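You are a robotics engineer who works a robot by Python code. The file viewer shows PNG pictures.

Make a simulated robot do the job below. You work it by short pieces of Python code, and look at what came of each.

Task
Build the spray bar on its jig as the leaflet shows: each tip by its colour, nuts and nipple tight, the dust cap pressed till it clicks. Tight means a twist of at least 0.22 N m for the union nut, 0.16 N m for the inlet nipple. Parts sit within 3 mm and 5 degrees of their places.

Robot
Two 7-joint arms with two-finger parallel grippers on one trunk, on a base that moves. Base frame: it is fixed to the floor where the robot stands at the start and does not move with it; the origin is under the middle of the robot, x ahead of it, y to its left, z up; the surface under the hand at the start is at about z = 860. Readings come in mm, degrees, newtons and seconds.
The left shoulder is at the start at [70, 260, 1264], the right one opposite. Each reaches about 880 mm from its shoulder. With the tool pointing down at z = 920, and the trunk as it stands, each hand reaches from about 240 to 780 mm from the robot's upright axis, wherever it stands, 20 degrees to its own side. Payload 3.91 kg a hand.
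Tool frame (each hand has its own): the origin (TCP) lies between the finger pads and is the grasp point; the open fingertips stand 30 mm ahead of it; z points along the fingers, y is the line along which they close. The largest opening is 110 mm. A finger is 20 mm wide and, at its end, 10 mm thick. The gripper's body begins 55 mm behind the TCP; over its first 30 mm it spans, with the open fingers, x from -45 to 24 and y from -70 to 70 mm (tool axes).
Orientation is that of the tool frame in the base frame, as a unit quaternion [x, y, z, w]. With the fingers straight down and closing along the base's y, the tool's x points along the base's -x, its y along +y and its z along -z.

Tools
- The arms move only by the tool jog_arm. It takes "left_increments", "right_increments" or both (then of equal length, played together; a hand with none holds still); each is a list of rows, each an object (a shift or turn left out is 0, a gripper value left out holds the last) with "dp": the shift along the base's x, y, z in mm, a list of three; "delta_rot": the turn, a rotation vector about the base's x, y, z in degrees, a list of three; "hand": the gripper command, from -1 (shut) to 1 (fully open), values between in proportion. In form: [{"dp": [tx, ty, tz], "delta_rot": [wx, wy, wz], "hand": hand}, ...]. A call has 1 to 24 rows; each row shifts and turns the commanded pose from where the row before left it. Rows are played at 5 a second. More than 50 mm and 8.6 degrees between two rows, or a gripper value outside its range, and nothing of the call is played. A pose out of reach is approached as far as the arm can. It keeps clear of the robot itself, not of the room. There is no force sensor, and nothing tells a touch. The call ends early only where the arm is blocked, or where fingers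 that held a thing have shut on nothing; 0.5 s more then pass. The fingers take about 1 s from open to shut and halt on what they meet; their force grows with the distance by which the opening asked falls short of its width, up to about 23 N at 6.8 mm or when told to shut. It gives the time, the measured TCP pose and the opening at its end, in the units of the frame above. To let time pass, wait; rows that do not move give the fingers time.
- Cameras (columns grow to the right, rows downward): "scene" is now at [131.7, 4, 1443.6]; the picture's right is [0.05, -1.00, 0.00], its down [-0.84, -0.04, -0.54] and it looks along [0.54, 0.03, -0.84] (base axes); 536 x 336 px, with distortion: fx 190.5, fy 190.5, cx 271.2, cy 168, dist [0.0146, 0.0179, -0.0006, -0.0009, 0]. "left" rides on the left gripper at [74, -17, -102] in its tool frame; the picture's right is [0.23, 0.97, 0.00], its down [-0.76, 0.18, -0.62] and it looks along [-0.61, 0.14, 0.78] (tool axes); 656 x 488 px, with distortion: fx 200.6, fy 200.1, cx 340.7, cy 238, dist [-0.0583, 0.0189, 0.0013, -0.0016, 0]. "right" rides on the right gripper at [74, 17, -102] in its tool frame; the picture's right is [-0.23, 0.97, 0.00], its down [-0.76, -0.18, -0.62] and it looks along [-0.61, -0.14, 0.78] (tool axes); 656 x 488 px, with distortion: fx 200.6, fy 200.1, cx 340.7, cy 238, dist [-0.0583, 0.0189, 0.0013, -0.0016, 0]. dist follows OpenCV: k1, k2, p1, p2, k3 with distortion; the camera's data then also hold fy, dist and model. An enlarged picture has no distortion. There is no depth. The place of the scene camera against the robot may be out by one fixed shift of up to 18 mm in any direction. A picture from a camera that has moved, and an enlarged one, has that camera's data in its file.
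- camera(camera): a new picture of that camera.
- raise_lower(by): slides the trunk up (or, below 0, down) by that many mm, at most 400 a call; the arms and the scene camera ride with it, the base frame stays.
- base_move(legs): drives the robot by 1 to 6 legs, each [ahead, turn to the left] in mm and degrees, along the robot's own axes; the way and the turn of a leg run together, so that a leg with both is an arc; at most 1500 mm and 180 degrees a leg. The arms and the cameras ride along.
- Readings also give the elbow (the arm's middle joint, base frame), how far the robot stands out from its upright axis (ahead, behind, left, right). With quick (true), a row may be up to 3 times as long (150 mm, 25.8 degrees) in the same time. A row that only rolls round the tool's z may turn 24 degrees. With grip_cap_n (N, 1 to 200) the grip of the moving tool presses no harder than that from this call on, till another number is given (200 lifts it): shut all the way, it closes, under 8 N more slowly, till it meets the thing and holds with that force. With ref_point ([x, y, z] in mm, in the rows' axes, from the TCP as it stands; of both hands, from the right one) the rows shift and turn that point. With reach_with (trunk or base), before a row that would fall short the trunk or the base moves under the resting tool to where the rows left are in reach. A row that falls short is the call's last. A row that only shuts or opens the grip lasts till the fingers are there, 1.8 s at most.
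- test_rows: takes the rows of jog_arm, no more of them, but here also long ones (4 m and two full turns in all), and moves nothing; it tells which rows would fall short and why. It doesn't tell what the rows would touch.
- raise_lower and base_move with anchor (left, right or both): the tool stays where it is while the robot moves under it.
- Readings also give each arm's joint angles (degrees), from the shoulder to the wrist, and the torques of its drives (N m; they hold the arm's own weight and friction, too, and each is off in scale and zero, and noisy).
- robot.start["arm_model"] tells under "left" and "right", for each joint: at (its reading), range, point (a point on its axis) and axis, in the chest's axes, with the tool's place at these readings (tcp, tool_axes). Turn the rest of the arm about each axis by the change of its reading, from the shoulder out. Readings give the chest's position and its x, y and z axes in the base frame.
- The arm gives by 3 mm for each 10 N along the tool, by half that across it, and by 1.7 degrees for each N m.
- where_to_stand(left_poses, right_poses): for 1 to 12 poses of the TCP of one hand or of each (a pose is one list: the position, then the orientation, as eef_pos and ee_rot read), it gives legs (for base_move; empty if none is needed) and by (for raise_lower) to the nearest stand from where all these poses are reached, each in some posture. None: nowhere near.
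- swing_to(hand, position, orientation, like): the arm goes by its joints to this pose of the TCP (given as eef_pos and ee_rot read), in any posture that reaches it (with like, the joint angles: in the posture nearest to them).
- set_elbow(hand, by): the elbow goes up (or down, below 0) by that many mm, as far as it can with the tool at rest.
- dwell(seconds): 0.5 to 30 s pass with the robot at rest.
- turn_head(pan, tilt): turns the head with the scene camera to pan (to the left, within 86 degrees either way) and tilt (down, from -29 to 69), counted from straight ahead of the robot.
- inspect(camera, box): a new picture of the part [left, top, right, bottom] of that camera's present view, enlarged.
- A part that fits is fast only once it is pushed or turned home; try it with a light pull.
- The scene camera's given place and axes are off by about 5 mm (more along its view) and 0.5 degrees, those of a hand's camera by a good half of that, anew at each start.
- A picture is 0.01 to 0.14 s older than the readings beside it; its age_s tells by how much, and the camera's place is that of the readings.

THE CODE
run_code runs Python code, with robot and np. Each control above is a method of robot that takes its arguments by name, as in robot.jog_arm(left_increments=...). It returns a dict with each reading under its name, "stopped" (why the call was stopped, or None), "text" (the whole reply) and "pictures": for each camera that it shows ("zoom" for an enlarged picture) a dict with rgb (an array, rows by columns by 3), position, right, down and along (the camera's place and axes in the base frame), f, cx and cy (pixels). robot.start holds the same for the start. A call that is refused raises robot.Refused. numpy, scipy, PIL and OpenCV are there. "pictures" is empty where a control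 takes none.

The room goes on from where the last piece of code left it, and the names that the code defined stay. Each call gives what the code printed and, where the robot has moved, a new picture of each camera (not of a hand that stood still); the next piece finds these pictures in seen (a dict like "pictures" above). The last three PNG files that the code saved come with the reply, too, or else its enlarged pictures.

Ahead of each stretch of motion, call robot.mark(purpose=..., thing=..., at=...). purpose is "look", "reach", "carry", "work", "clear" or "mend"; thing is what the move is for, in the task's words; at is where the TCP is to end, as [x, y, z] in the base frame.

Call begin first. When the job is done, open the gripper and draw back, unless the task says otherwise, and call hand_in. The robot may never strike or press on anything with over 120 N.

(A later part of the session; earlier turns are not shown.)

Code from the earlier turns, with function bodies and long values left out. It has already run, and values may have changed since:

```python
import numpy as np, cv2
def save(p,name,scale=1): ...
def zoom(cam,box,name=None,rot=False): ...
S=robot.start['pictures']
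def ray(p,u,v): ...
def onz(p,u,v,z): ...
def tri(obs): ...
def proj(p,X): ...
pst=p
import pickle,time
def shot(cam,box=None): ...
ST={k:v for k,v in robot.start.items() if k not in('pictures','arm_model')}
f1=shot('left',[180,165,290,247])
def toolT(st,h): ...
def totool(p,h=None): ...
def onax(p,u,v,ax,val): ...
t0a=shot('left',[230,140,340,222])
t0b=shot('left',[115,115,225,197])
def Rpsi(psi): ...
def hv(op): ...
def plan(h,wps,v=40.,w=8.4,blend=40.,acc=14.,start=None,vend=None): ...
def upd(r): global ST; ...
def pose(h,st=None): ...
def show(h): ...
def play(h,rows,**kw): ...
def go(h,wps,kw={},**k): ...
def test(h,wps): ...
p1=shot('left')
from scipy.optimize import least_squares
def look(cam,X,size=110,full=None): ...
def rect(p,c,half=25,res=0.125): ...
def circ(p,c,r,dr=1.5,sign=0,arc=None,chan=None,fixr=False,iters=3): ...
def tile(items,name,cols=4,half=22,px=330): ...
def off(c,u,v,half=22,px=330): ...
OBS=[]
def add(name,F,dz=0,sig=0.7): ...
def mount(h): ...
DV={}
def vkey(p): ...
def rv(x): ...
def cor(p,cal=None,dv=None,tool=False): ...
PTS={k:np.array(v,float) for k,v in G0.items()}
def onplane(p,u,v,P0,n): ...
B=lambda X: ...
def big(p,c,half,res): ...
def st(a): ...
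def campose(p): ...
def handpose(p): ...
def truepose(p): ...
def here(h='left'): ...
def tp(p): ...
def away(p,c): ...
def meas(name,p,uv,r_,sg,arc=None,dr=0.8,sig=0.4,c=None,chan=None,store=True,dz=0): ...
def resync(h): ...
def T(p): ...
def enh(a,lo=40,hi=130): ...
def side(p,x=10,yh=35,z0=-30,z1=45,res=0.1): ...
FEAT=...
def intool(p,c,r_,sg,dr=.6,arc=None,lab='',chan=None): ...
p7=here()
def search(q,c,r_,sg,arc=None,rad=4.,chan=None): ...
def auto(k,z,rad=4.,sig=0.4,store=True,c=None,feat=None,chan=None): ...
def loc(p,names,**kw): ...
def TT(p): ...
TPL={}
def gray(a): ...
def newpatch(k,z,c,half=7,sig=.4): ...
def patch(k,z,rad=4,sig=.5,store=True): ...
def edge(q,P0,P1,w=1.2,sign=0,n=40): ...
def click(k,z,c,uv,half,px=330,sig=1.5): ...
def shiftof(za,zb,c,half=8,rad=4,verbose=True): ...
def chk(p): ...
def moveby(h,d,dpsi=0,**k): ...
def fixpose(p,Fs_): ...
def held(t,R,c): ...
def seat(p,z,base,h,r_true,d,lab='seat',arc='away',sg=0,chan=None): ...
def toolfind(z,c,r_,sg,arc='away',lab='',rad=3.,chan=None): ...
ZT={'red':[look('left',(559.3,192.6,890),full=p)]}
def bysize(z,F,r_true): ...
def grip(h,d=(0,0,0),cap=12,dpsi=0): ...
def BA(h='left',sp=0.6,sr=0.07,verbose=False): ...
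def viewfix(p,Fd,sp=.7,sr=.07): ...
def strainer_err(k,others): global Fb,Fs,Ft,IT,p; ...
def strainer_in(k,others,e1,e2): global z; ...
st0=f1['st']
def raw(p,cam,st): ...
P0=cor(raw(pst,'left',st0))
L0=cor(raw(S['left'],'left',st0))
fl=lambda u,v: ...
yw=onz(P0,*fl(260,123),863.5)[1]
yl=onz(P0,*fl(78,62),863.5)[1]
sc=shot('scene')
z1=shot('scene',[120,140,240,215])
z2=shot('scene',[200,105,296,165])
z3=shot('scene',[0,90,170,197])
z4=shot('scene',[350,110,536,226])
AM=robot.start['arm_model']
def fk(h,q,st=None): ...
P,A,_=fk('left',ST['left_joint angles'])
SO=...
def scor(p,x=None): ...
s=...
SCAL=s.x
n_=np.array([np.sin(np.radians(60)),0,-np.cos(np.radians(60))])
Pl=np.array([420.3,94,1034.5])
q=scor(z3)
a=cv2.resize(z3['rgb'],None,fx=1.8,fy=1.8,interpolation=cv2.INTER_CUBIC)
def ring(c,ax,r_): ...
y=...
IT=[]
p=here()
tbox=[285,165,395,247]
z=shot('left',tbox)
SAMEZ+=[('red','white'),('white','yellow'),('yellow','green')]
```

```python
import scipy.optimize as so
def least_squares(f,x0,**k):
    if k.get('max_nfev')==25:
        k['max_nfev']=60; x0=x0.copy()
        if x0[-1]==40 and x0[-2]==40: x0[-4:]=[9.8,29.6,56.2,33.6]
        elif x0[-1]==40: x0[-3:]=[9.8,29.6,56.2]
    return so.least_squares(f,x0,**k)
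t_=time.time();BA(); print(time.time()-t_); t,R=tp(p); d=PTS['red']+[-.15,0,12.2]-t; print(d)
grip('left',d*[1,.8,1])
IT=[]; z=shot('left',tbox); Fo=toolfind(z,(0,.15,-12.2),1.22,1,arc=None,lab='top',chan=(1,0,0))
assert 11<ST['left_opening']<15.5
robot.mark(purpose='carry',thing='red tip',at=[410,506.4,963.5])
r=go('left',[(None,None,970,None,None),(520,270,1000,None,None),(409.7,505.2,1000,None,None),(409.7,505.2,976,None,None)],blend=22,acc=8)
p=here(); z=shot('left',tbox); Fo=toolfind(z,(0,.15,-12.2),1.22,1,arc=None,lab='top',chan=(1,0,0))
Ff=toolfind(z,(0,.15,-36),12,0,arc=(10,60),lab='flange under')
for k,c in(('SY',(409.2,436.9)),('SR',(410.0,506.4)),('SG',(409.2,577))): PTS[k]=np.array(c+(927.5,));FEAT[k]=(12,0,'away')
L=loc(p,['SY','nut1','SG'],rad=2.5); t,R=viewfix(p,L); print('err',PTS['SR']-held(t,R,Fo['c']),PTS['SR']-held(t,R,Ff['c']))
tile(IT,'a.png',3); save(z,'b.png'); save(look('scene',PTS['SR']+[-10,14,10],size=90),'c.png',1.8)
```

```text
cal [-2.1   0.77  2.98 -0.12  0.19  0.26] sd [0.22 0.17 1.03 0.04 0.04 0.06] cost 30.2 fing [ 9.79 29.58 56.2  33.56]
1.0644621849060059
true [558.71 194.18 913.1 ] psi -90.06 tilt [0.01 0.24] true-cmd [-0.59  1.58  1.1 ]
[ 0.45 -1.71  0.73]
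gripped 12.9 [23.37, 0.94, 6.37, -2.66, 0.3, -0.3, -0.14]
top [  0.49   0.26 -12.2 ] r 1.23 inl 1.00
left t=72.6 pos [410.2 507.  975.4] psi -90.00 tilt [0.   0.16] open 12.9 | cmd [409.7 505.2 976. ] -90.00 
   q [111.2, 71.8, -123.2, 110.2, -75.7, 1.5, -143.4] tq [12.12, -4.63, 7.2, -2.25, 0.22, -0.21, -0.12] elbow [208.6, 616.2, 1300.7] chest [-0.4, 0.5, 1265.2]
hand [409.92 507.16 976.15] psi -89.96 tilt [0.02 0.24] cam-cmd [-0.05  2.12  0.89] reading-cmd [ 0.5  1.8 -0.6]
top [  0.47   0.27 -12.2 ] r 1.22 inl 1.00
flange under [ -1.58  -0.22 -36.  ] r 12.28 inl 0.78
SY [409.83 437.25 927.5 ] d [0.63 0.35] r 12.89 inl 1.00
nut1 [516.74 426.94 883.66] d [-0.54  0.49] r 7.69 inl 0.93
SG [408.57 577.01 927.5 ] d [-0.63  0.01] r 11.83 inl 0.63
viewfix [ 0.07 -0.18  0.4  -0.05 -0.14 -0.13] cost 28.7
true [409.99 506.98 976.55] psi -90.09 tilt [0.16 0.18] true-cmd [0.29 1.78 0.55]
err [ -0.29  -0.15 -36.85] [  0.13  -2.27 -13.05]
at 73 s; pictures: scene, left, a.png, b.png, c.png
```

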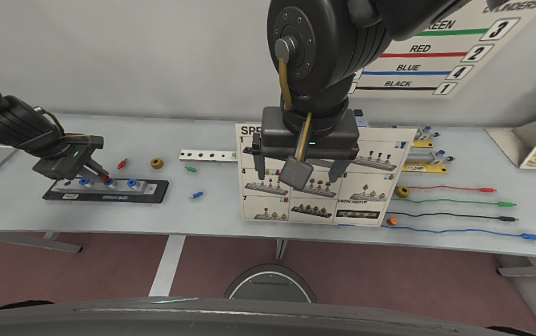

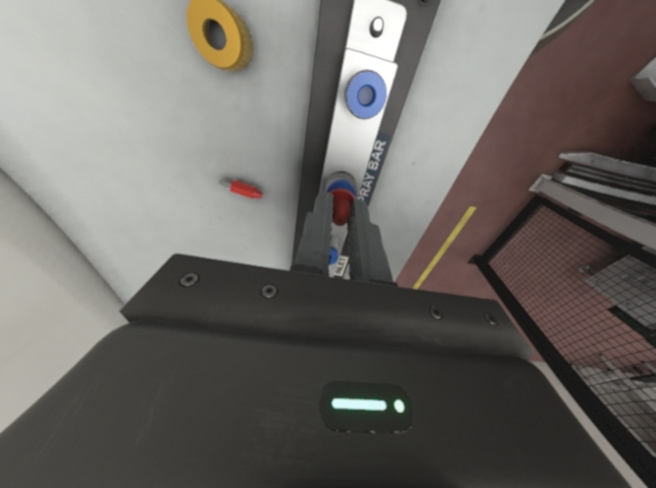

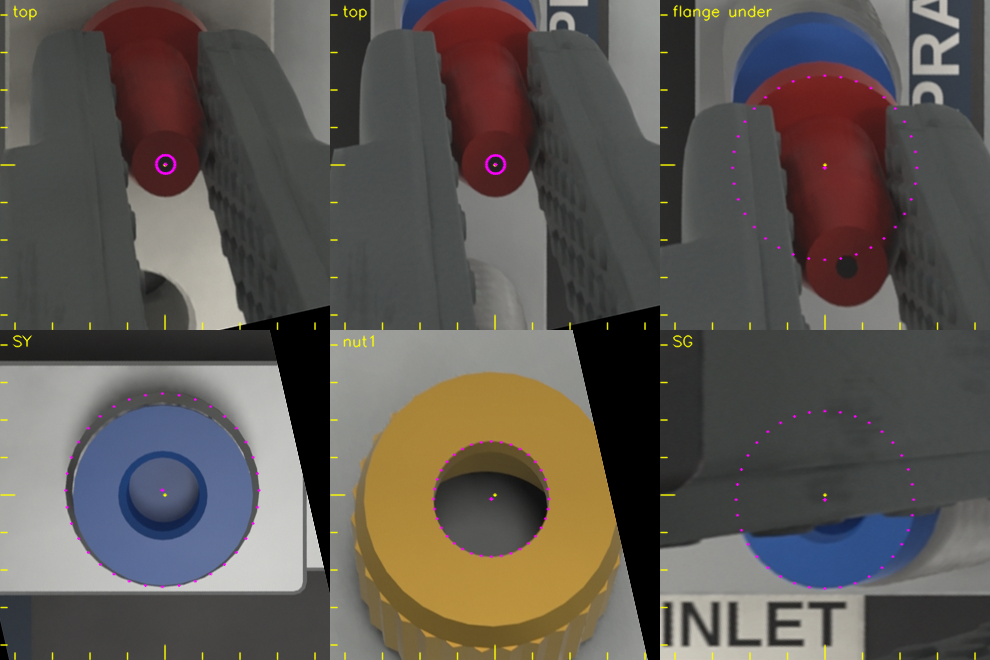

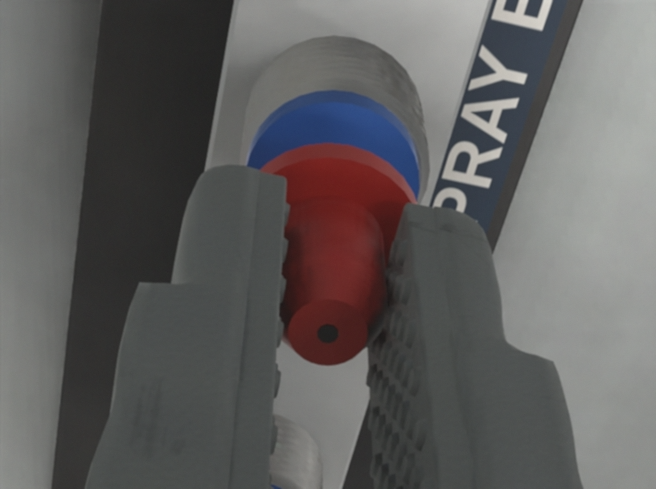

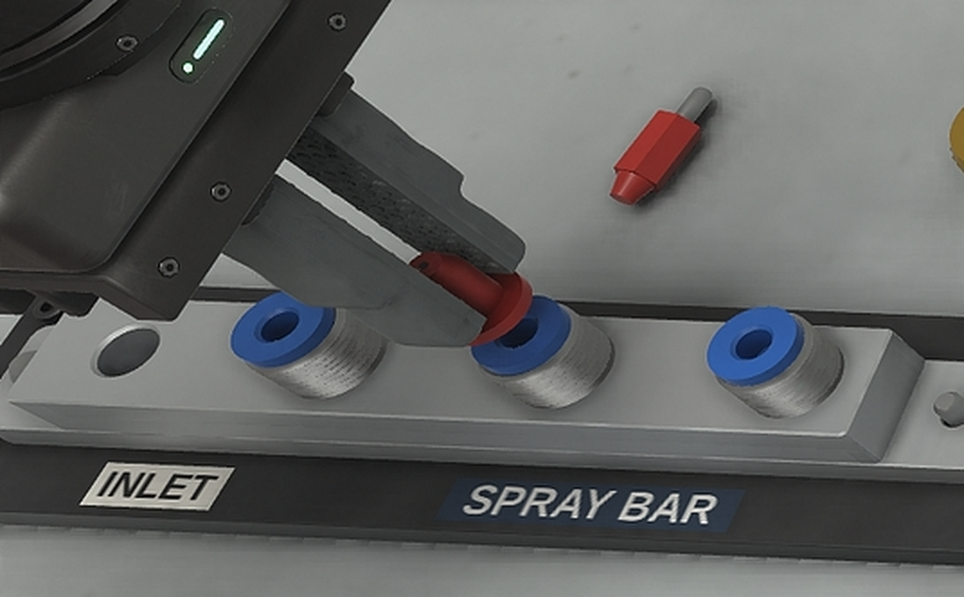

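```python
OBS[:]=[o for o in OBS if o['name'] not in('SY','SG')]; DV.pop(vkey(p),None)
BLUE=(-1,0,1)
def smeas(p,k,near=False,store=False):
    z=look('left',PTS[k],full=p)
    if near:
        c=PTS[k]-[0,0,4]; a=away(cor(z),c)+180
        return auto(k+'u',z,c=c,feat=(12,-1,(a,58)),chan=BLUE,store=False,rad=2.5)
    return auto(k,z,feat=(12,-1,'away'),chan=BLUE,store=store,rad=2.5)
IT=[]
L={'SY':smeas(p,'SY')}; L.update(loc(p,['nut1','pinS'],store=False)); L['labR2']=patch('labR2',look('left',PTS['labR2'],full=p),store=False)
t,R=viewfix(p,{k:L[k] for k in('nut1','pinS','labR2')})
Fy=smeas(p,'SY'); Fr=smeas(p,'SR',True)
Ff=toolfind(z,(0.4,.15,-35.7),12,-1,arc=(12,55),lab='flange under',chan=(1,0,-1),rad=2)
Ff2=intool(z,(0.4,.15,-32.2),12,1,arc=(12,50),lab='flange top',chan=(0,1,0),dr=.6)
print('err',Fr['c']-held(t,R,Fo['c']),Fr['c']-held(t,R,Ff['c']))
tile(IT,'a.png',4,px=250,half=16)
```

```text
SY [409.1  437.18 927.5 ] d [-0.1   0.28] r 11.97 inl 1.00
nut1 [516.74 426.94 883.66] d [-0.54  0.49] r 7.69 inl 0.93
pinS [409.35 399.09 893.56] d [-0.15  0.48] r 2.83 inl 1.00
labR2 [378.51 518.4  873.8 ] d [-0.32  0.11] ncc 0.939
viewfix [ 0.31 -0.34  0.52 -0.02 -0.02 -0.06] cost 1.4
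true [410.24 506.82 976.66] psi -90.02 tilt [0.04 0.22] true-cmd [0.54 1.62 0.66]
SY [409.3  436.84 927.5 ] d [ 0.1  -0.06] r 12.02 inl 1.00
SRu [409.85 506.63 923.5 ] d [-0.15  0.23] r 12.07 inl 1.00
flange under [  0.73   0.3  -35.7 ] r 11.97 inl 0.93
flange top [  0.48   0.25 -32.2 ] r 11.94 inl 0.88
err [ -0.66   0.23 -40.96] [ -0.7    0.4  -17.46]
at 73 s; pictures: a.png
```

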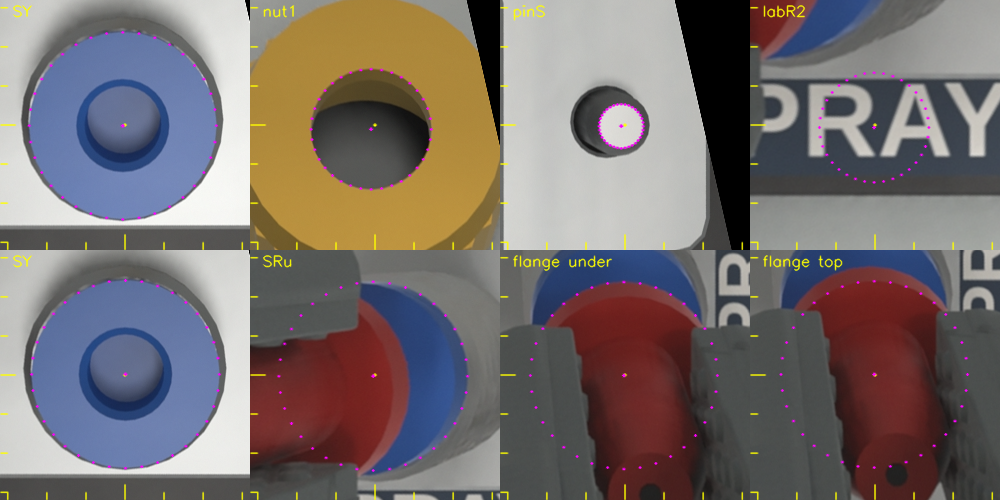

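```python
r=play('left',[{'dp':[-.6,.1,-3]},{'dp':[0,0,-3]},{'dp':[0,0,-2.5]},{'dp':[0,0,-2]},{'dp':[0,0,-2]},{'dp':[0,0,-1.3]}]); show('left')
p=here(); IT=[]; z=shot('left',tbox); Fo2=toolfind(z,(0,.15,-12.2),1.22,1,arc=None,lab='top',chan=(1,0,0))
L={'SY':smeas(p,'SY')}; L.update(loc(p,['nut1','pinS'],store=False)); L['labR2']=patch('labR2',look('left',PTS['labR2'],full=p),store=False)
t,R=viewfix(p,L); print('tip top',held(t,R,Fo2['c'])); save(z,'b.png'); save(look('scene',PTS['SR']+[-10,14,10],size=90),'c.png',1.8)
```

```text
left t=74.0 pos [408.1 506.1 963.5] psi -90.00 tilt [0.   0.16] open 12.9 | cmd [409.1 505.3 962.2] -90.00 
   q [109.3, 71.9, -123.5, 109.9, -73.9, 0.3, -143.6] tq [11.29, -3.83, 6.6, -2.03, 0.33, -0.35, -0.13] elbow [209.3, 609.3, 1295.4] chest [-0.2, 0.4, 1265.3]
hand [408.29 506.16 964.32] psi -89.97 tilt [-0.04  0.2 ] cam-cmd [-0.61  0.91  2.94] reading-cmd [-1.   0.8  1.3]
top [  0.46   0.26 -12.2 ] r 1.22 inl 1.00
SY [408.81 436.44 927.5 ] d [-0.39 -0.46] r 12.00 inl 1.00
nut1 [516.56 426.17 883.66] d [-0.72 -0.28] r 7.70 inl 0.97
pinS [409.03 398.26 893.56] d [-0.47 -0.35] r 2.83 inl 1.00
labR2 [378.15 517.82 873.8 ] d [-0.68 -0.47] ncc 0.927
viewfix [ 0.47  0.47  0.18 -0.05 -0.09 -0.05] cost 2.8
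true [408.76 506.63 964.5 ] psi -90.03 tilt [0.05 0.15] true-cmd [-0.34  1.33  2.3 ]
tip top [409.03 506.2  952.3 ]
at 74 s; pictures: scene, left, b.png, c.png
```

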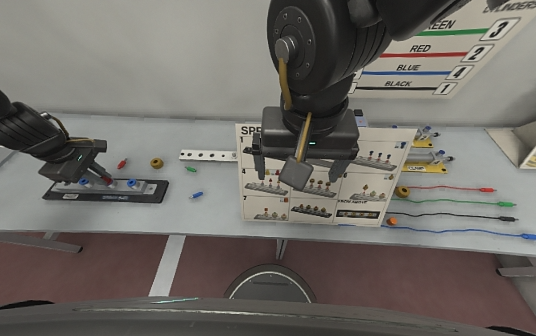

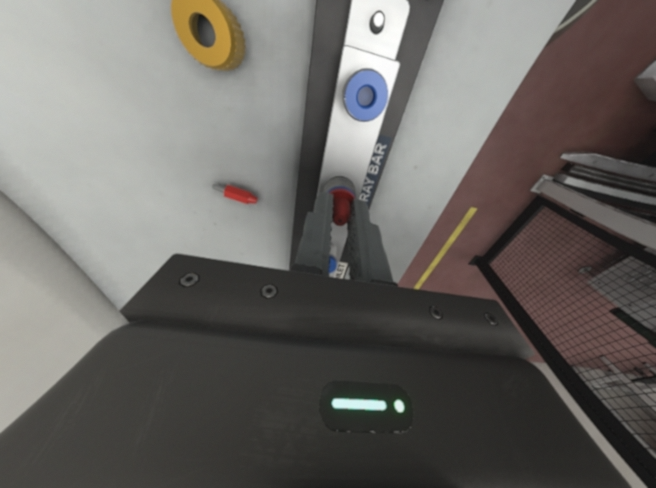

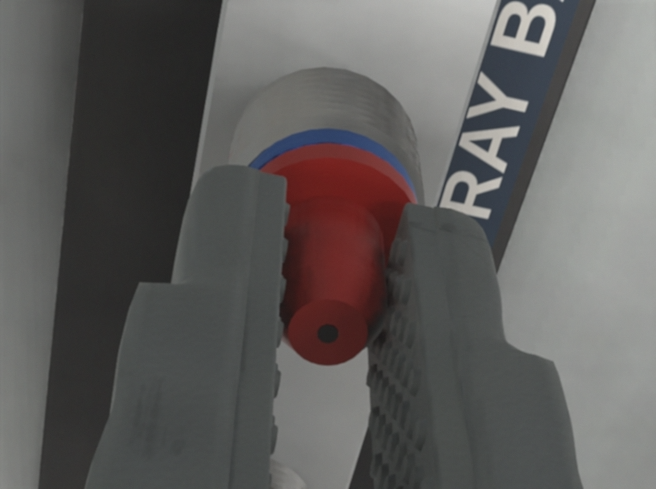

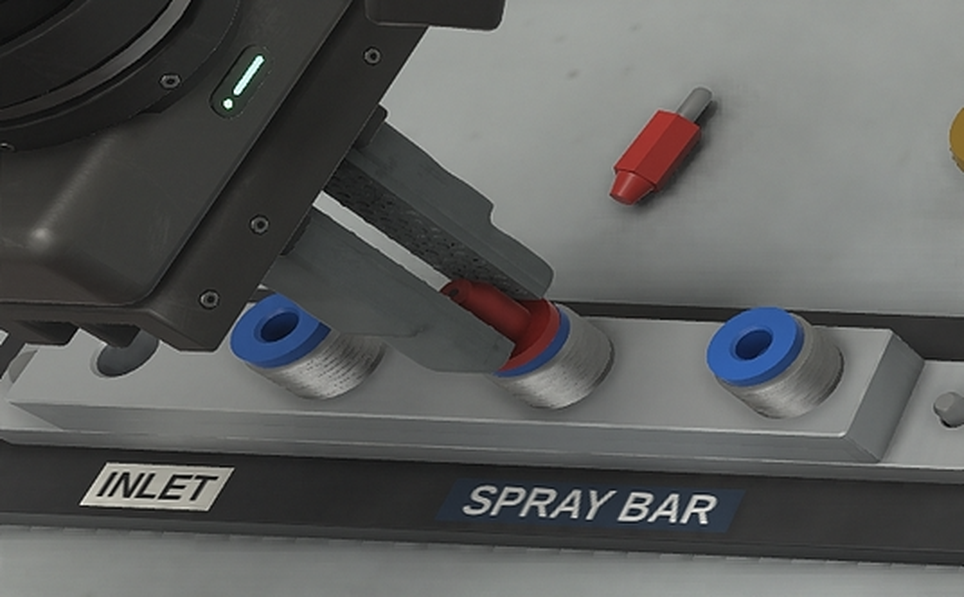

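```python
robot.mark(purpose='clear',thing='red tip',at=[409.5,506,1000])
r=play('left',[{'hand':hv(32)}]); show('left')
p=here(); IT=[]; L={'SY':smeas(p,'SY')}; L.update(loc(p,['nut1','pinS'],store=False)); L['labR2']=patch('labR2',look('left',PTS['labR2'],full=p),store=False); viewfix(p,L)
z=shot('left',tbox); F=auto('TR',z,c=(409.8,506.6,951.5),feat=(1.22,1,None),chan=(1,0,0),store=False); save(z,'b.png')
assert np.linalg.norm(F['c'][:2]-[409.8,506.6])<1.5
PTS['TR']=F['c'].copy();FEAT['TR']=(1.22,1,None)
robot.mark(purpose='reach',thing='green tip',at=[559.3,66.5,913.5])
r=go('left',[(None,None,1010,None,None),(566,250,975,None,None),(559.7,65.5,955,None,None)],blend=40,acc=10)
p=here(); P,A,_=fk('left',ST['left_joint angles']); print(P)
save(shot('scene',[170,40,330,140]),'c.png',1.8)
```

```text
left t=74.5 pos [408.1 507.2 961. ] psi -90.16 tilt [0.   0.16] open 32.0 | cmd [409.1 505.3 962.2] -90.00 
   q [109.1, 71.8, -123.6, 109.8, -73.7, 0.2, -143.7] tq [12.19, -4.05, 7.13, -1.94, 0.16, -0.25, -0.1] elbow [211.1, 611.9, 1296.8] chest [-0.0, 0.7, 1265.2]
hand [408.41 507.21 961.99] psi -90.07 tilt [-0.01  0.26] cam-cmd [-0.38  1.93  0.77] reading-cmd [-1.   1.9 -1.2]
SY [408.81 437.13 927.5 ] d [-0.39  0.23] r 11.93 inl 1.00
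nut1 [516.05 426.77 883.66] d [-1.23  0.32] r 7.66 inl 0.97
pinS [408.96 399.18 893.56] d [-0.54  0.58] r 2.81 inl 1.00
labR2 [378.42 518.25 873.8 ] d [-0.41 -0.04] ncc 0.925
viewfix [ 0.48 -0.22  0.97 -0.08 -0.06  0.03] cost 3.4
true [408.89 506.99 962.96] psi -90.04 tilt [0.05 0.18] true-cmd [-0.21  1.69  0.76]
TR [408.89 506.67 951.5 ] d [-0.91  0.07] r 1.22 inl 1.00
left t=78.5 pos [558.1  64.5 955.2] psi -90.16 tilt [0.   0.16] open 32.0 | cmd [559.7  65.5 955. ] -90.00 
   q [96.2, 4.5, -111.3, 79.3, -70.8, 9.7, -104.7] tq [23.49, 2.09, 6.81, -2.58, 0.26, -0.36, -0.08] elbow [452.3, 261.6, 1294.9] chest [-0.4, -0.2, 1263.5]
hand [558.59  64.58 955.79] psi -90.04 tilt [-0.    0.19] cam-cmd [-0.62 -0.85  1.38] reading-cmd [-1.6 -1.   0.2]
[[  69.4   187.4  1263.55]
 [  69.39  259.8  1263.54]
 [ 181.87  268.73 1275.75]
 [ 447.88  260.65 1293.3 ]
 [ 545.58   60.   1222.71]
 [ 558.43   63.64 1146.37]
 [ 558.52   63.85 1091.37]
 [ 558.8    64.34  956.37]]
at 78 s; pictures: scene, left, b.png, c.png
```

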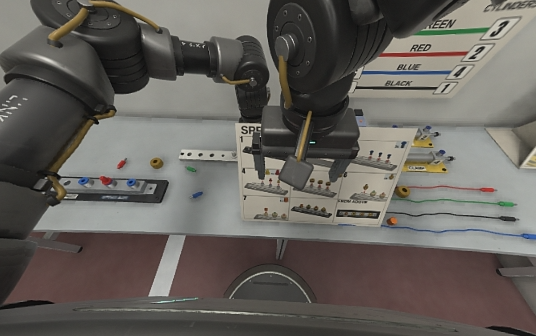

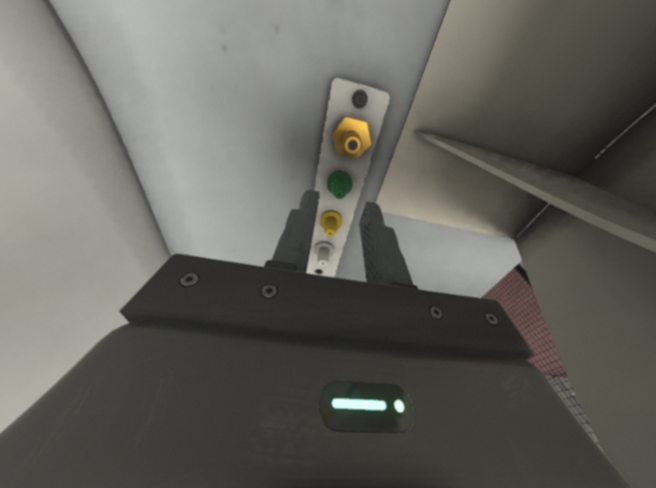

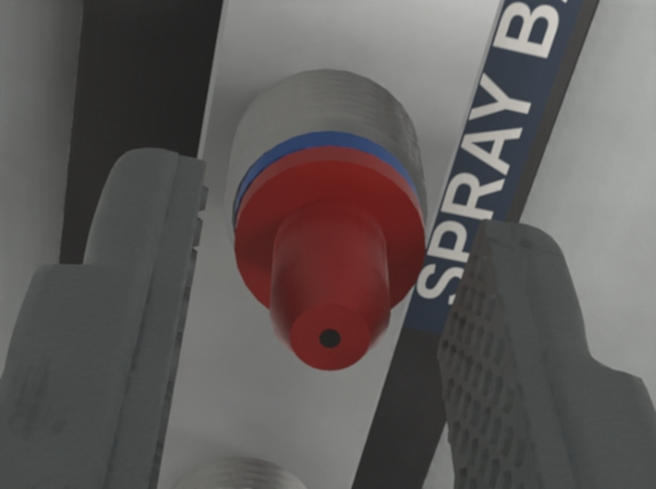

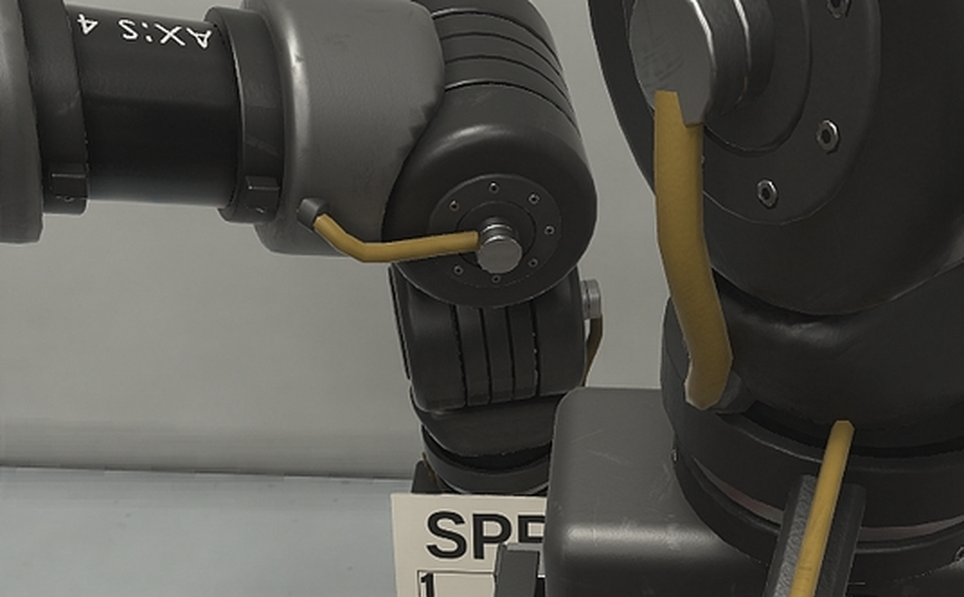

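```python
IT=[]; CH={'green':(0,1,0),'yellow':None,'white':None,'red':(1,0,0)}
def tips(p,names,store=True): return {k:auto(k,look('left',PTS[k],full=p),rad=2.5,chan=CH[k],store=store) for k in names}
L=tips(p,['green','yellow','white']); t,R=viewfix(p,L)
ZN=[look('left',(559.3,24.5,892),full=p)]; prib=p
print('rib',[onax(cor(p),u,v,1,10.5) for u,v in[(416,133),(530,193),(655,251)]],[onax(cor(p),u,v,1,6.5) for u,v in[(418,130),(530,169),(655,211)]])
d=PTS['green']+[-.2,0,12.2]-t; print(d)
moveby('left',d*[.8,.8,1],v=16,acc=6)
p=here(); L=tips(p,['green']); ZN.append(look('left',(559.3,24.5,892),full=p))
z=shot('left',tbox); Fo=toolfind(z,(0,.15,-12.2),1.22,1,arc=None,lab='top',chan=CH['green'])
Ff=toolfind(z,(0.4,.15,-36.2),12,1,arc=(12,80),lab='flange under',chan=(1,0,0),rad=3); print(bysize(z,Ff,12))
IT+=[('nip',cor(q),np.array([559.3,24.5,890]),[]) for q in ZN]
tile(IT,'a.png',3); save(ZN[1],'b.png',1.5)
```

```text
green [558.89  65.82 901.69] d [-0.32 -0.79] r 1.21 inl 1.00
yellow [558.98 107.53 901.69] d [-0.24 -1.09] r 1.20 inl 1.00
white [559.02 149.37 901.66] d [-0.24 -1.18] r 1.18 inl 1.00
viewfix [ 0.36  0.48  0.68  0.01 -0.    0.03] cost 1.4
true [558.95  65.05 956.47] psi -90.02 tilt [-0.   0.2] true-cmd [-0.75 -0.45  1.47]
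rib [array([507.71,  10.5 , 876.74]), array([484.79,  10.5 , 976.26]), array([ 472.75,   10.5 , 1011.32])] [array([513.92,   6.5 , 894.64]), array([446.71,   6.5 , 931.21]), array([411.11,   6.5 , 971.  ])]
[  0.06   1.55 -42.59]
left t=79.8 pos [560.1  66.7 913. ] psi -90.16 tilt [0.   0.16] open 32.0 | cmd [559.75  66.74 912.41] -90.00 
   q [92.0, 3.9, -113.4, 76.5, -67.9, 7.1, -106.4] tq [23.87, 1.52, 6.54, -2.45, 0.23, -0.35, -0.05] elbow [450.9, 256.2, 1262.5] chest [-0.4, -0.4, 1263.5]
hand [559.77  66.77 913.76] psi -90.06 tilt [0.03 0.21] cam-cmd [-0.31  0.1   2.1 ] reading-cmd [ 0.35 -0.04  0.59]
green [559.39  65.56 901.69] d [ 0.18 -1.05] r 1.23 inl 1.00
top [  1.2   -0.38 -12.2 ] r 1.24 inl 1.00
flange under [ -0.87  -0.88 -36.2 ] r 12.24 inl 1.00
[  0.53  -0.55 -33.6 ]
at 80 s; pictures: scene, left, a.png, b.png
```

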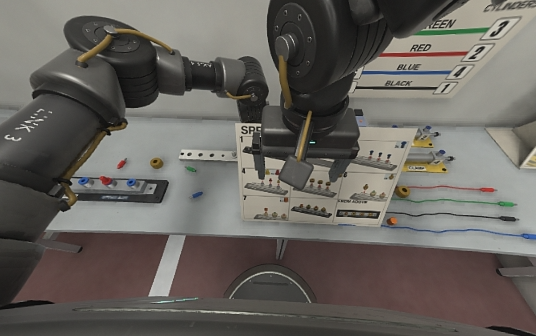

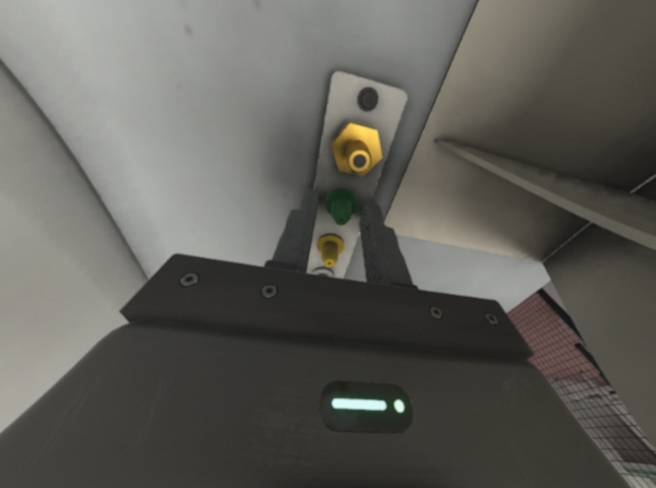

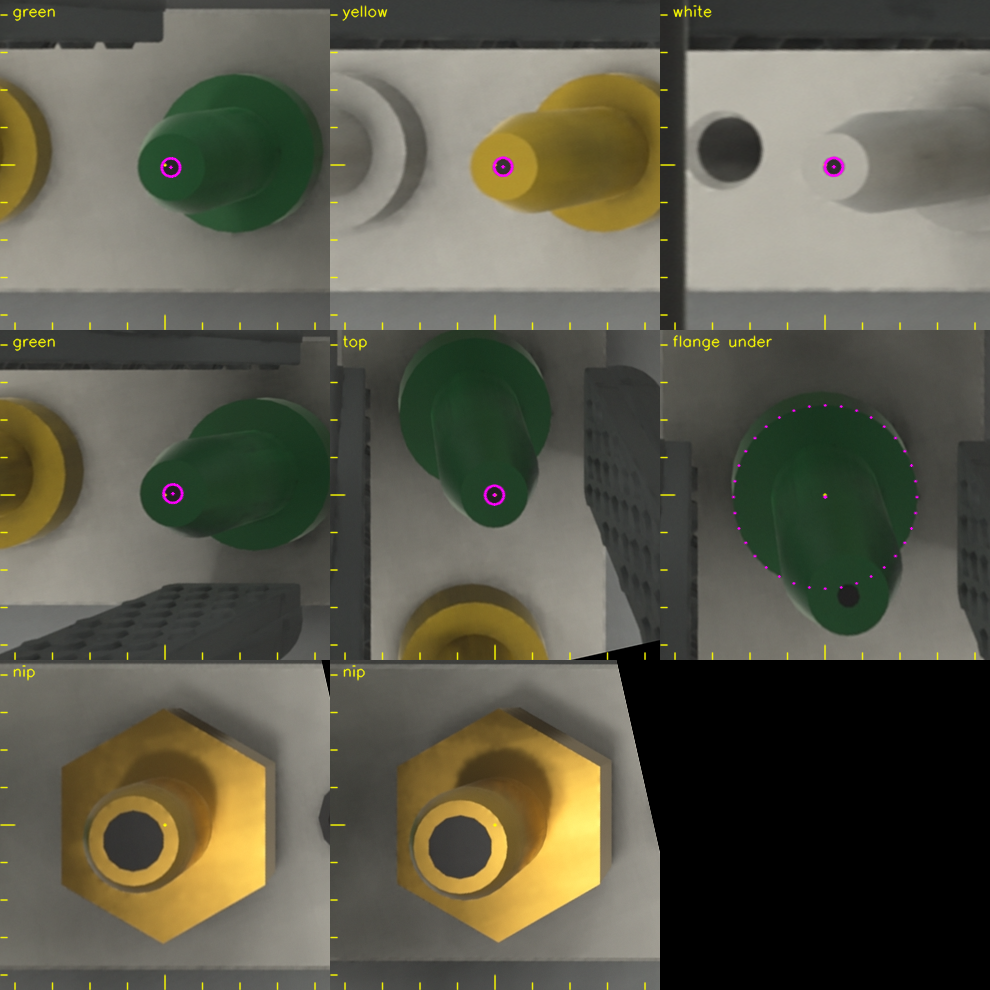

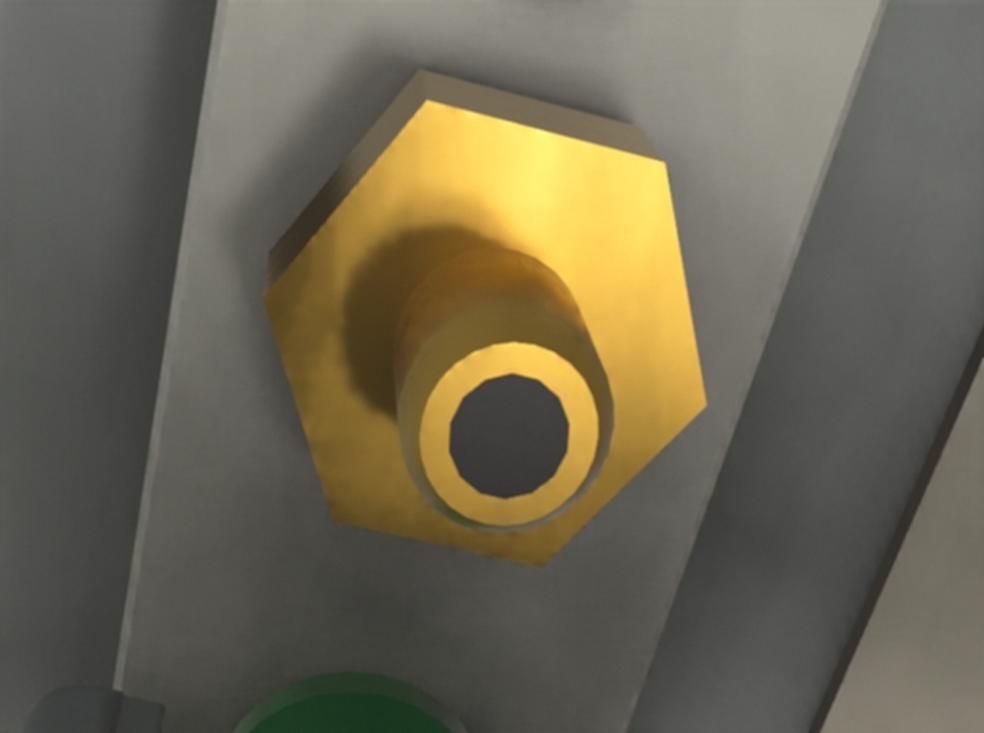

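```python
grip('left')
IT=[]; z=shot('left',tbox); Fo=toolfind(z,(0,.15,-12.2),1.22,1,arc=None,lab='top',chan=CH['green'])
assert 11<ST['left_opening']<15.5
robot.mark(purpose='carry',thing='green tip',at=[409.2,578,963.7])
r=go('left',[(None,None,965,None,None),(564,220,1005,None,None),(440,545,1010,None,None),(409.1,576.4,1003,None,None),(409.1,576.4,974,None,None)],blend=28,acc=9)
def tip_err(col,k,ref):
    global p,IT,Fo,z
    p=here(); z=shot('left',tbox); Fo=toolfind(z,(0,.15,-12.2),1.22,1,arc=None,lab='top',chan=CH[col])
    t,R=jigfix(p,ref); Fr=smeas(p,k,True); e=Fr['c']+[0,0,28]-held(t,R,Fo['c']); print('err',e,PTS[k]+[0,0,24]-held(t,R,Fo['c']))
    tile(IT,'a.png',4,px=250,half=16); save(z,'b.png'); return e
def jigfix(p,ref):
    L={}
    for k in ref:
        try:
            if k in TPL: L[k]=patch(k,look('left',PTS[k],full=p),store=False)
            elif k[0]=='S': L[k]=smeas(p,k)
            else: L[k]=auto(k,look('left',PTS[k],full=p),store=False,rad=3,chan={'TR':(1,0,0),'TG':(0,1,0)}.get(k))
        except Exception as ex: print(k,'failed')
    return viewfix(p,L)
e=tip_err('green','SG',['TR','labR2','labB','labR','sp1'])
```

```text
gripped 12.8 [23.76, 1.09, 6.23, -2.44, 0.14, -0.33, -0.06]
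top [  0.92   0.27 -12.2 ] r 1.24 inl 1.00
left t=85.8 pos [409.2 578.  973.8] psi -90.16 tilt [0.   0.16] open 12.8 | cmd [409.1 576.4 974. ] -90.00 
   q [116.8, 75.3, -130.0, 98.4, -75.3, 4.3, -158.7] tq [11.54, -6.15, 7.34, -2.36, 0.22, -0.32, -0.13] elbow [189.3, 617.8, 1298.8] chest [-0.6, -0.0, 1263.4]
hand [409.15 578.78 974.82] psi -90.09 tilt [-0.03  0.21] cam-cmd [0.01 3.16 1.85] reading-cmd [ 0.1  1.6 -0.2]
top [  0.88   0.26 -12.2 ] r 1.23 inl 1.00
TR [408.97 506.76 951.5 ] d [0.08 0.08] r 1.21 inl 1.00
labR2 [378.81 518.49 873.8 ] d [-0.02  0.19] ncc 0.956
labB [379.54 492.51 873.82] d [-0.16  0.26] ncc 0.703
labR [379.33 474.5  873.83] d [-0.32  0.24] ncc 0.736
sp1 [335.32 484.29 861.13] d [0.41 0.35] ncc 0.961
viewfix [-0.06 -0.07  0.63 -0.05 -0.08  0.07] cost 15.3
true [409.1  578.71 975.46] psi -90.02 tilt [0.05 0.16] true-cmd [-0.    2.31  1.46]
SGu [408.92 577.03 923.5 ] d [-0.28  0.03] r 11.98 inl 1.00
err [ -0.45  -0.83 -11.76] [ -0.17  -0.86 -11.76]
at 86 s; pictures: scene, left, a.png, b.png
```

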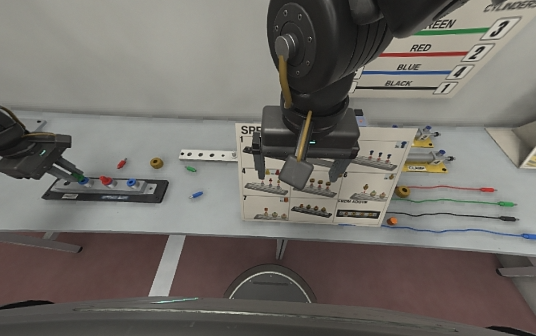

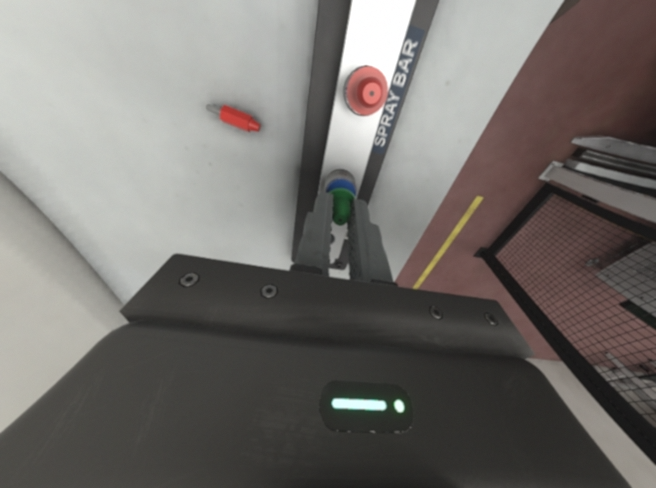

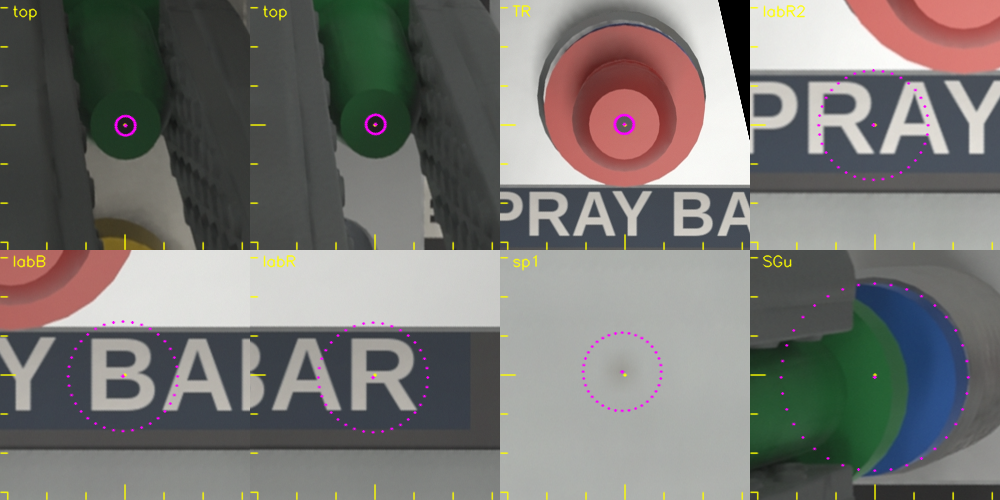

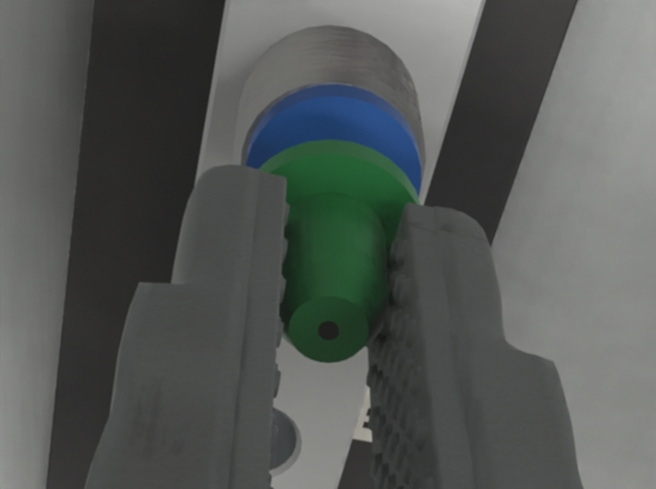

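```python
def tip_set(col,k,ref,e,name):
    global p,IT
    w=np.array([3,3,2.5,2,2,1.3]); w*=(-e[2]+.8)/w.sum(); rows=[{'dp':[0,0,-float(a)]} for a in w]; rows[0]['dp'][:2]=[float(e[0]),float(e[1])]
    play('left',rows); show('left')
    p=here(); IT=[]; z=shot('left',tbox); Fo2=toolfind(z,(0,.15,-12.2),1.22,1,arc=None,lab='top',chan=CH[col])
    t,R=jigfix(p,ref); X=held(t,R,Fo2['c']); print('tip top',X); save(z,'a.png')
    assert X[2]<953 and np.linalg.norm(Fo2['c']-Fo['c'])<.8
    robot.mark(purpose='clear',thing=col+' tip',at=[409.5,float(PTS[k][1]),1000])
    play('left',[{'hand':hv(32)}]); p=here(); jigfix(p,ref)
    z=shot('left',tbox); F=auto(name,z,c=PTS[k]+[0,0,24],feat=(1.22,1,None),chan=CH[col],store=False); save(z,'b.png')
    PTS[name]=F['c'].copy();FEAT[name]=(1.22,1,None)
    save(look('scene',PTS[k]+[-10,14,10],size=90),'c.png',1.8)
tip_set('green','SG',['TR','labR2','labB','labR'],e+[.6,0,0],'TG')
```

```text
left t=87.0 pos [409.4 576.9 963.1] psi -90.00 tilt [0.   0.32] open 12.8 | cmd [409.25 575.57 961.44] -90.00 
   q [114.9, 75.1, -130.2, 98.5, -73.3, 3.5, -158.3] tq [10.03, -6.28, 6.75, -2.13, 0.51, -0.13, -0.04] elbow [187.0, 622.2, 1296.5] chest [-0.4, -0.1, 1263.4]
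hand [409.15 576.56 964.45] psi -89.95 tilt [0.   0.31] cam-cmd [-0.36  0.64  4.35] reading-cmd [0.15 1.33 1.66]
top [  0.88   0.26 -12.2 ] r 1.23 inl 1.00
TR [409.26 506.36 951.5 ] d [ 0.37 -0.31] r 1.22 inl 1.00
labR2 [378.99 518.15 873.8 ] d [ 0.16 -0.14] ncc 0.892
labB [379.84 492.06 873.82] d [ 0.14 -0.18] ncc 0.612
labR [379.76 474.01 873.83] d [ 0.11 -0.24] ncc 0.639
viewfix [-0.48  0.32 -0.39 -0.07 -0.11  0.05] cost 2.7
true [408.67 576.87 964.05] psi -89.91 tilt [0.11 0.25] true-cmd [-0.58  1.3   2.61]
tip top [408.95 576.04 951.85]
hand [407.88 576.19 962.1 ] psi -89.96 tilt [0.1  0.36] cam-cmd [-1.09  0.91  0.36] reading-cmd [-1.65  0.33  0.96]
TR [407.82 505.91 951.5 ] d [-1.07 -0.76] r 1.21 inl 1.00
labR2 [377.63 517.74 873.8 ] d [-1.2  -0.55] ncc 0.866
labB [378.49 491.72 873.82] d [-1.21 -0.52] ncc 0.584
labR [378.39 473.73 873.83] d [-1.26 -0.53] ncc 0.612
viewfix [ 1.    0.76 -0.01 -0.11 -0.09  0.07] cost 4.2
true [408.88 576.95 962.09] psi -89.89 tilt [0.18 0.25] true-cmd [-0.37  1.38  0.65]
TG [408.83 575.81 951.5 ] d [-0.37 -1.19] r 1.23 inl 1.00
at 88 s; pictures: scene, left, a.png, b.png, c.png
```

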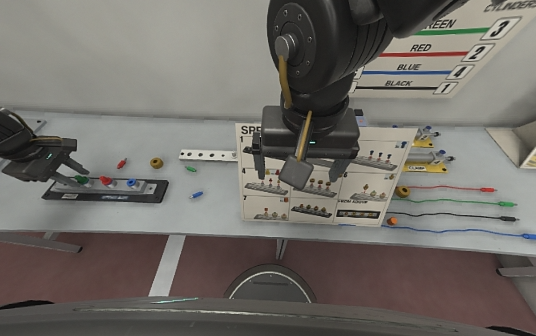

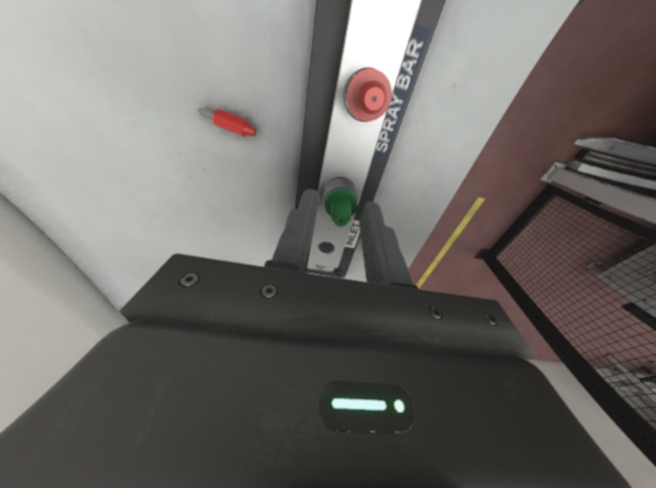

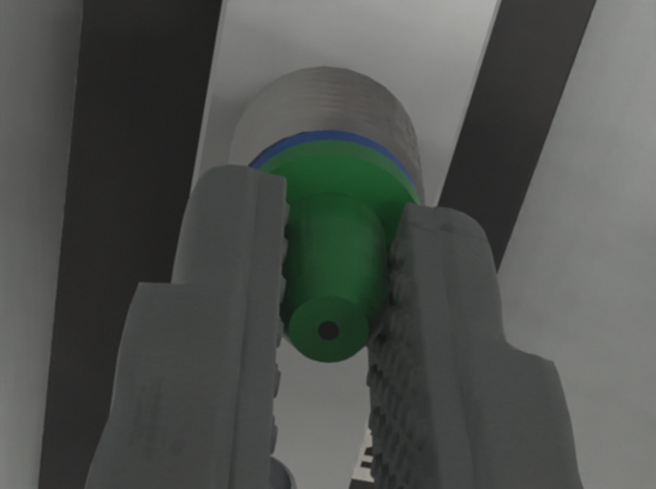

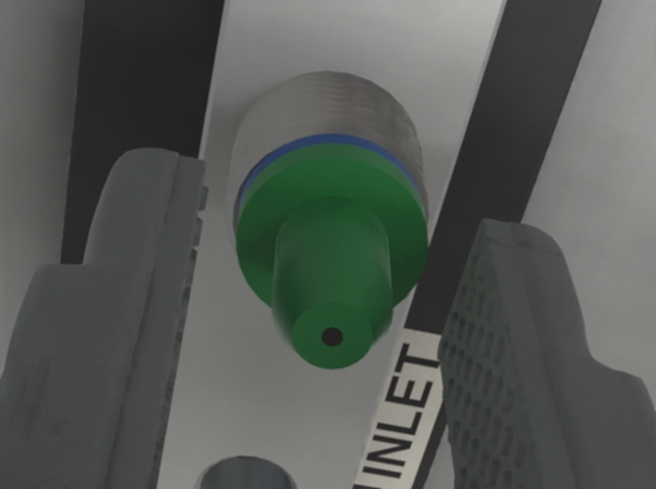

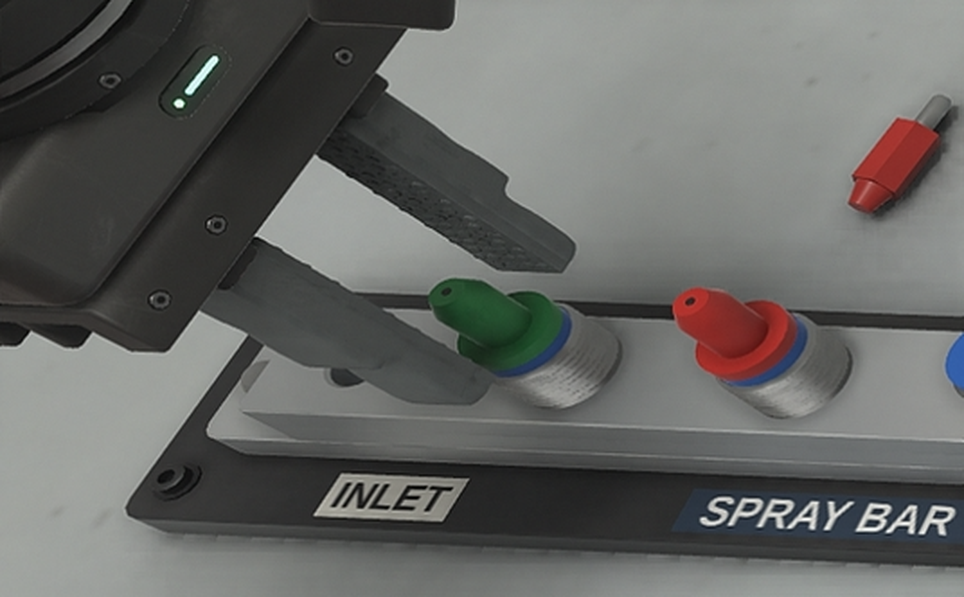

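```python
robot.mark(purpose='reach',thing='yellow tip',at=[559.3,108.5,913.7])
r=go('left',[(None,None,1015,None,None),(562,230,985,None,None),(559.3,108.3,975,None,None),(559.3,108.3,912.5,None,None)],blend=30,acc=10)
p=here(); IT=[]; L=tips(p,['yellow']); ZN.append(look('left',(559.3,24.5,892),full=p))
z=shot('left',tbox); Fo=toolfind(z,(0,.15,-12.2),1.22,1,arc=None,lab='top',rad=4)
Ff=toolfind(z,(Fo['c'][0],Fo['c'][1],-36.2),12,1,arc=(12,85),lab='flange under',chan=BLUE,rad=3); X=bysize(z,Ff,12); print(X)
assert abs(X[2]+36.2)<1.8
d=handpose(p)[1]@((Fo['c']-[0,.25,-12.2])*[1,-1,-1]); d[1]=0 if abs(d[1])<2 else d[1]*.8; d[0]=0 if abs(d[0])<.7 else d[0]
grip('left',d)
assert 11<ST['left_opening']<15.5
z=shot('left',tbox); Fo=toolfind(z,(0,.15,-12.2),1.22,1,arc=None,lab='top',rad=4)
robot.mark(purpose='carry',thing='yellow tip',at=[409.3,437,963.7])
y=436.9-1.3+Fo['c'][0]
r=go('left',[(None,None,965,None,None),(560,220,1003,None,None),(409.4,y,1003,None,None),(409.4,y,974,None,None)],blend=26,acc=9)
e=tip_err('yellow','SY',['nut1','pinS','jsc2'])
Ff=toolfind(z,(Fo['c'][0],Fo['c'][1],-36.2),12,1,arc=(12,55),lab='flange under',chan=BLUE,rad=3)
```

```text
left t=91.9 pos [557.1 108.7 913.6] psi -90.00 tilt [ 0.08 -0.08] open 32.0 | cmd [559.3 108.3 912.5] -90.00 
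   q [93.6, 9.5, -116.2, 82.1, -65.1, 6.9, -106.7] tq [23.07, 1.0, 6.45, -2.86, 0.26, -0.29, -0.15] elbow [449.6, 297.2, 1273.7] chest [-0.4, -0.3, 1263.1]
hand [557.69 108.54 914.03] psi -89.92 tilt [0.04 0.02] cam-cmd [-1.02  0.07  1.96] reading-cmd [-2.2  0.4  1.1]
yellow [558.83 108.49 901.69] d [-0.39 -0.12] r 1.24 inl 1.00
top [  0.18   1.15 -12.2 ] r 1.24 inl 1.00
flange under [  0.54   1.24 -36.2 ] r 11.80 inl 0.79
[ -0.7    0.98 -38.54]
Traceback (most recent call last):
  File "code63", line 7, in <module>
    assert abs(X[2]+36.2)<1.8
           ^^^^^^^^^^^^^^^^^^
AssertionError
at 92 s; pictures: scene, left, 349_zoom.png, 350_zoom.png, 351_zoom.png
```

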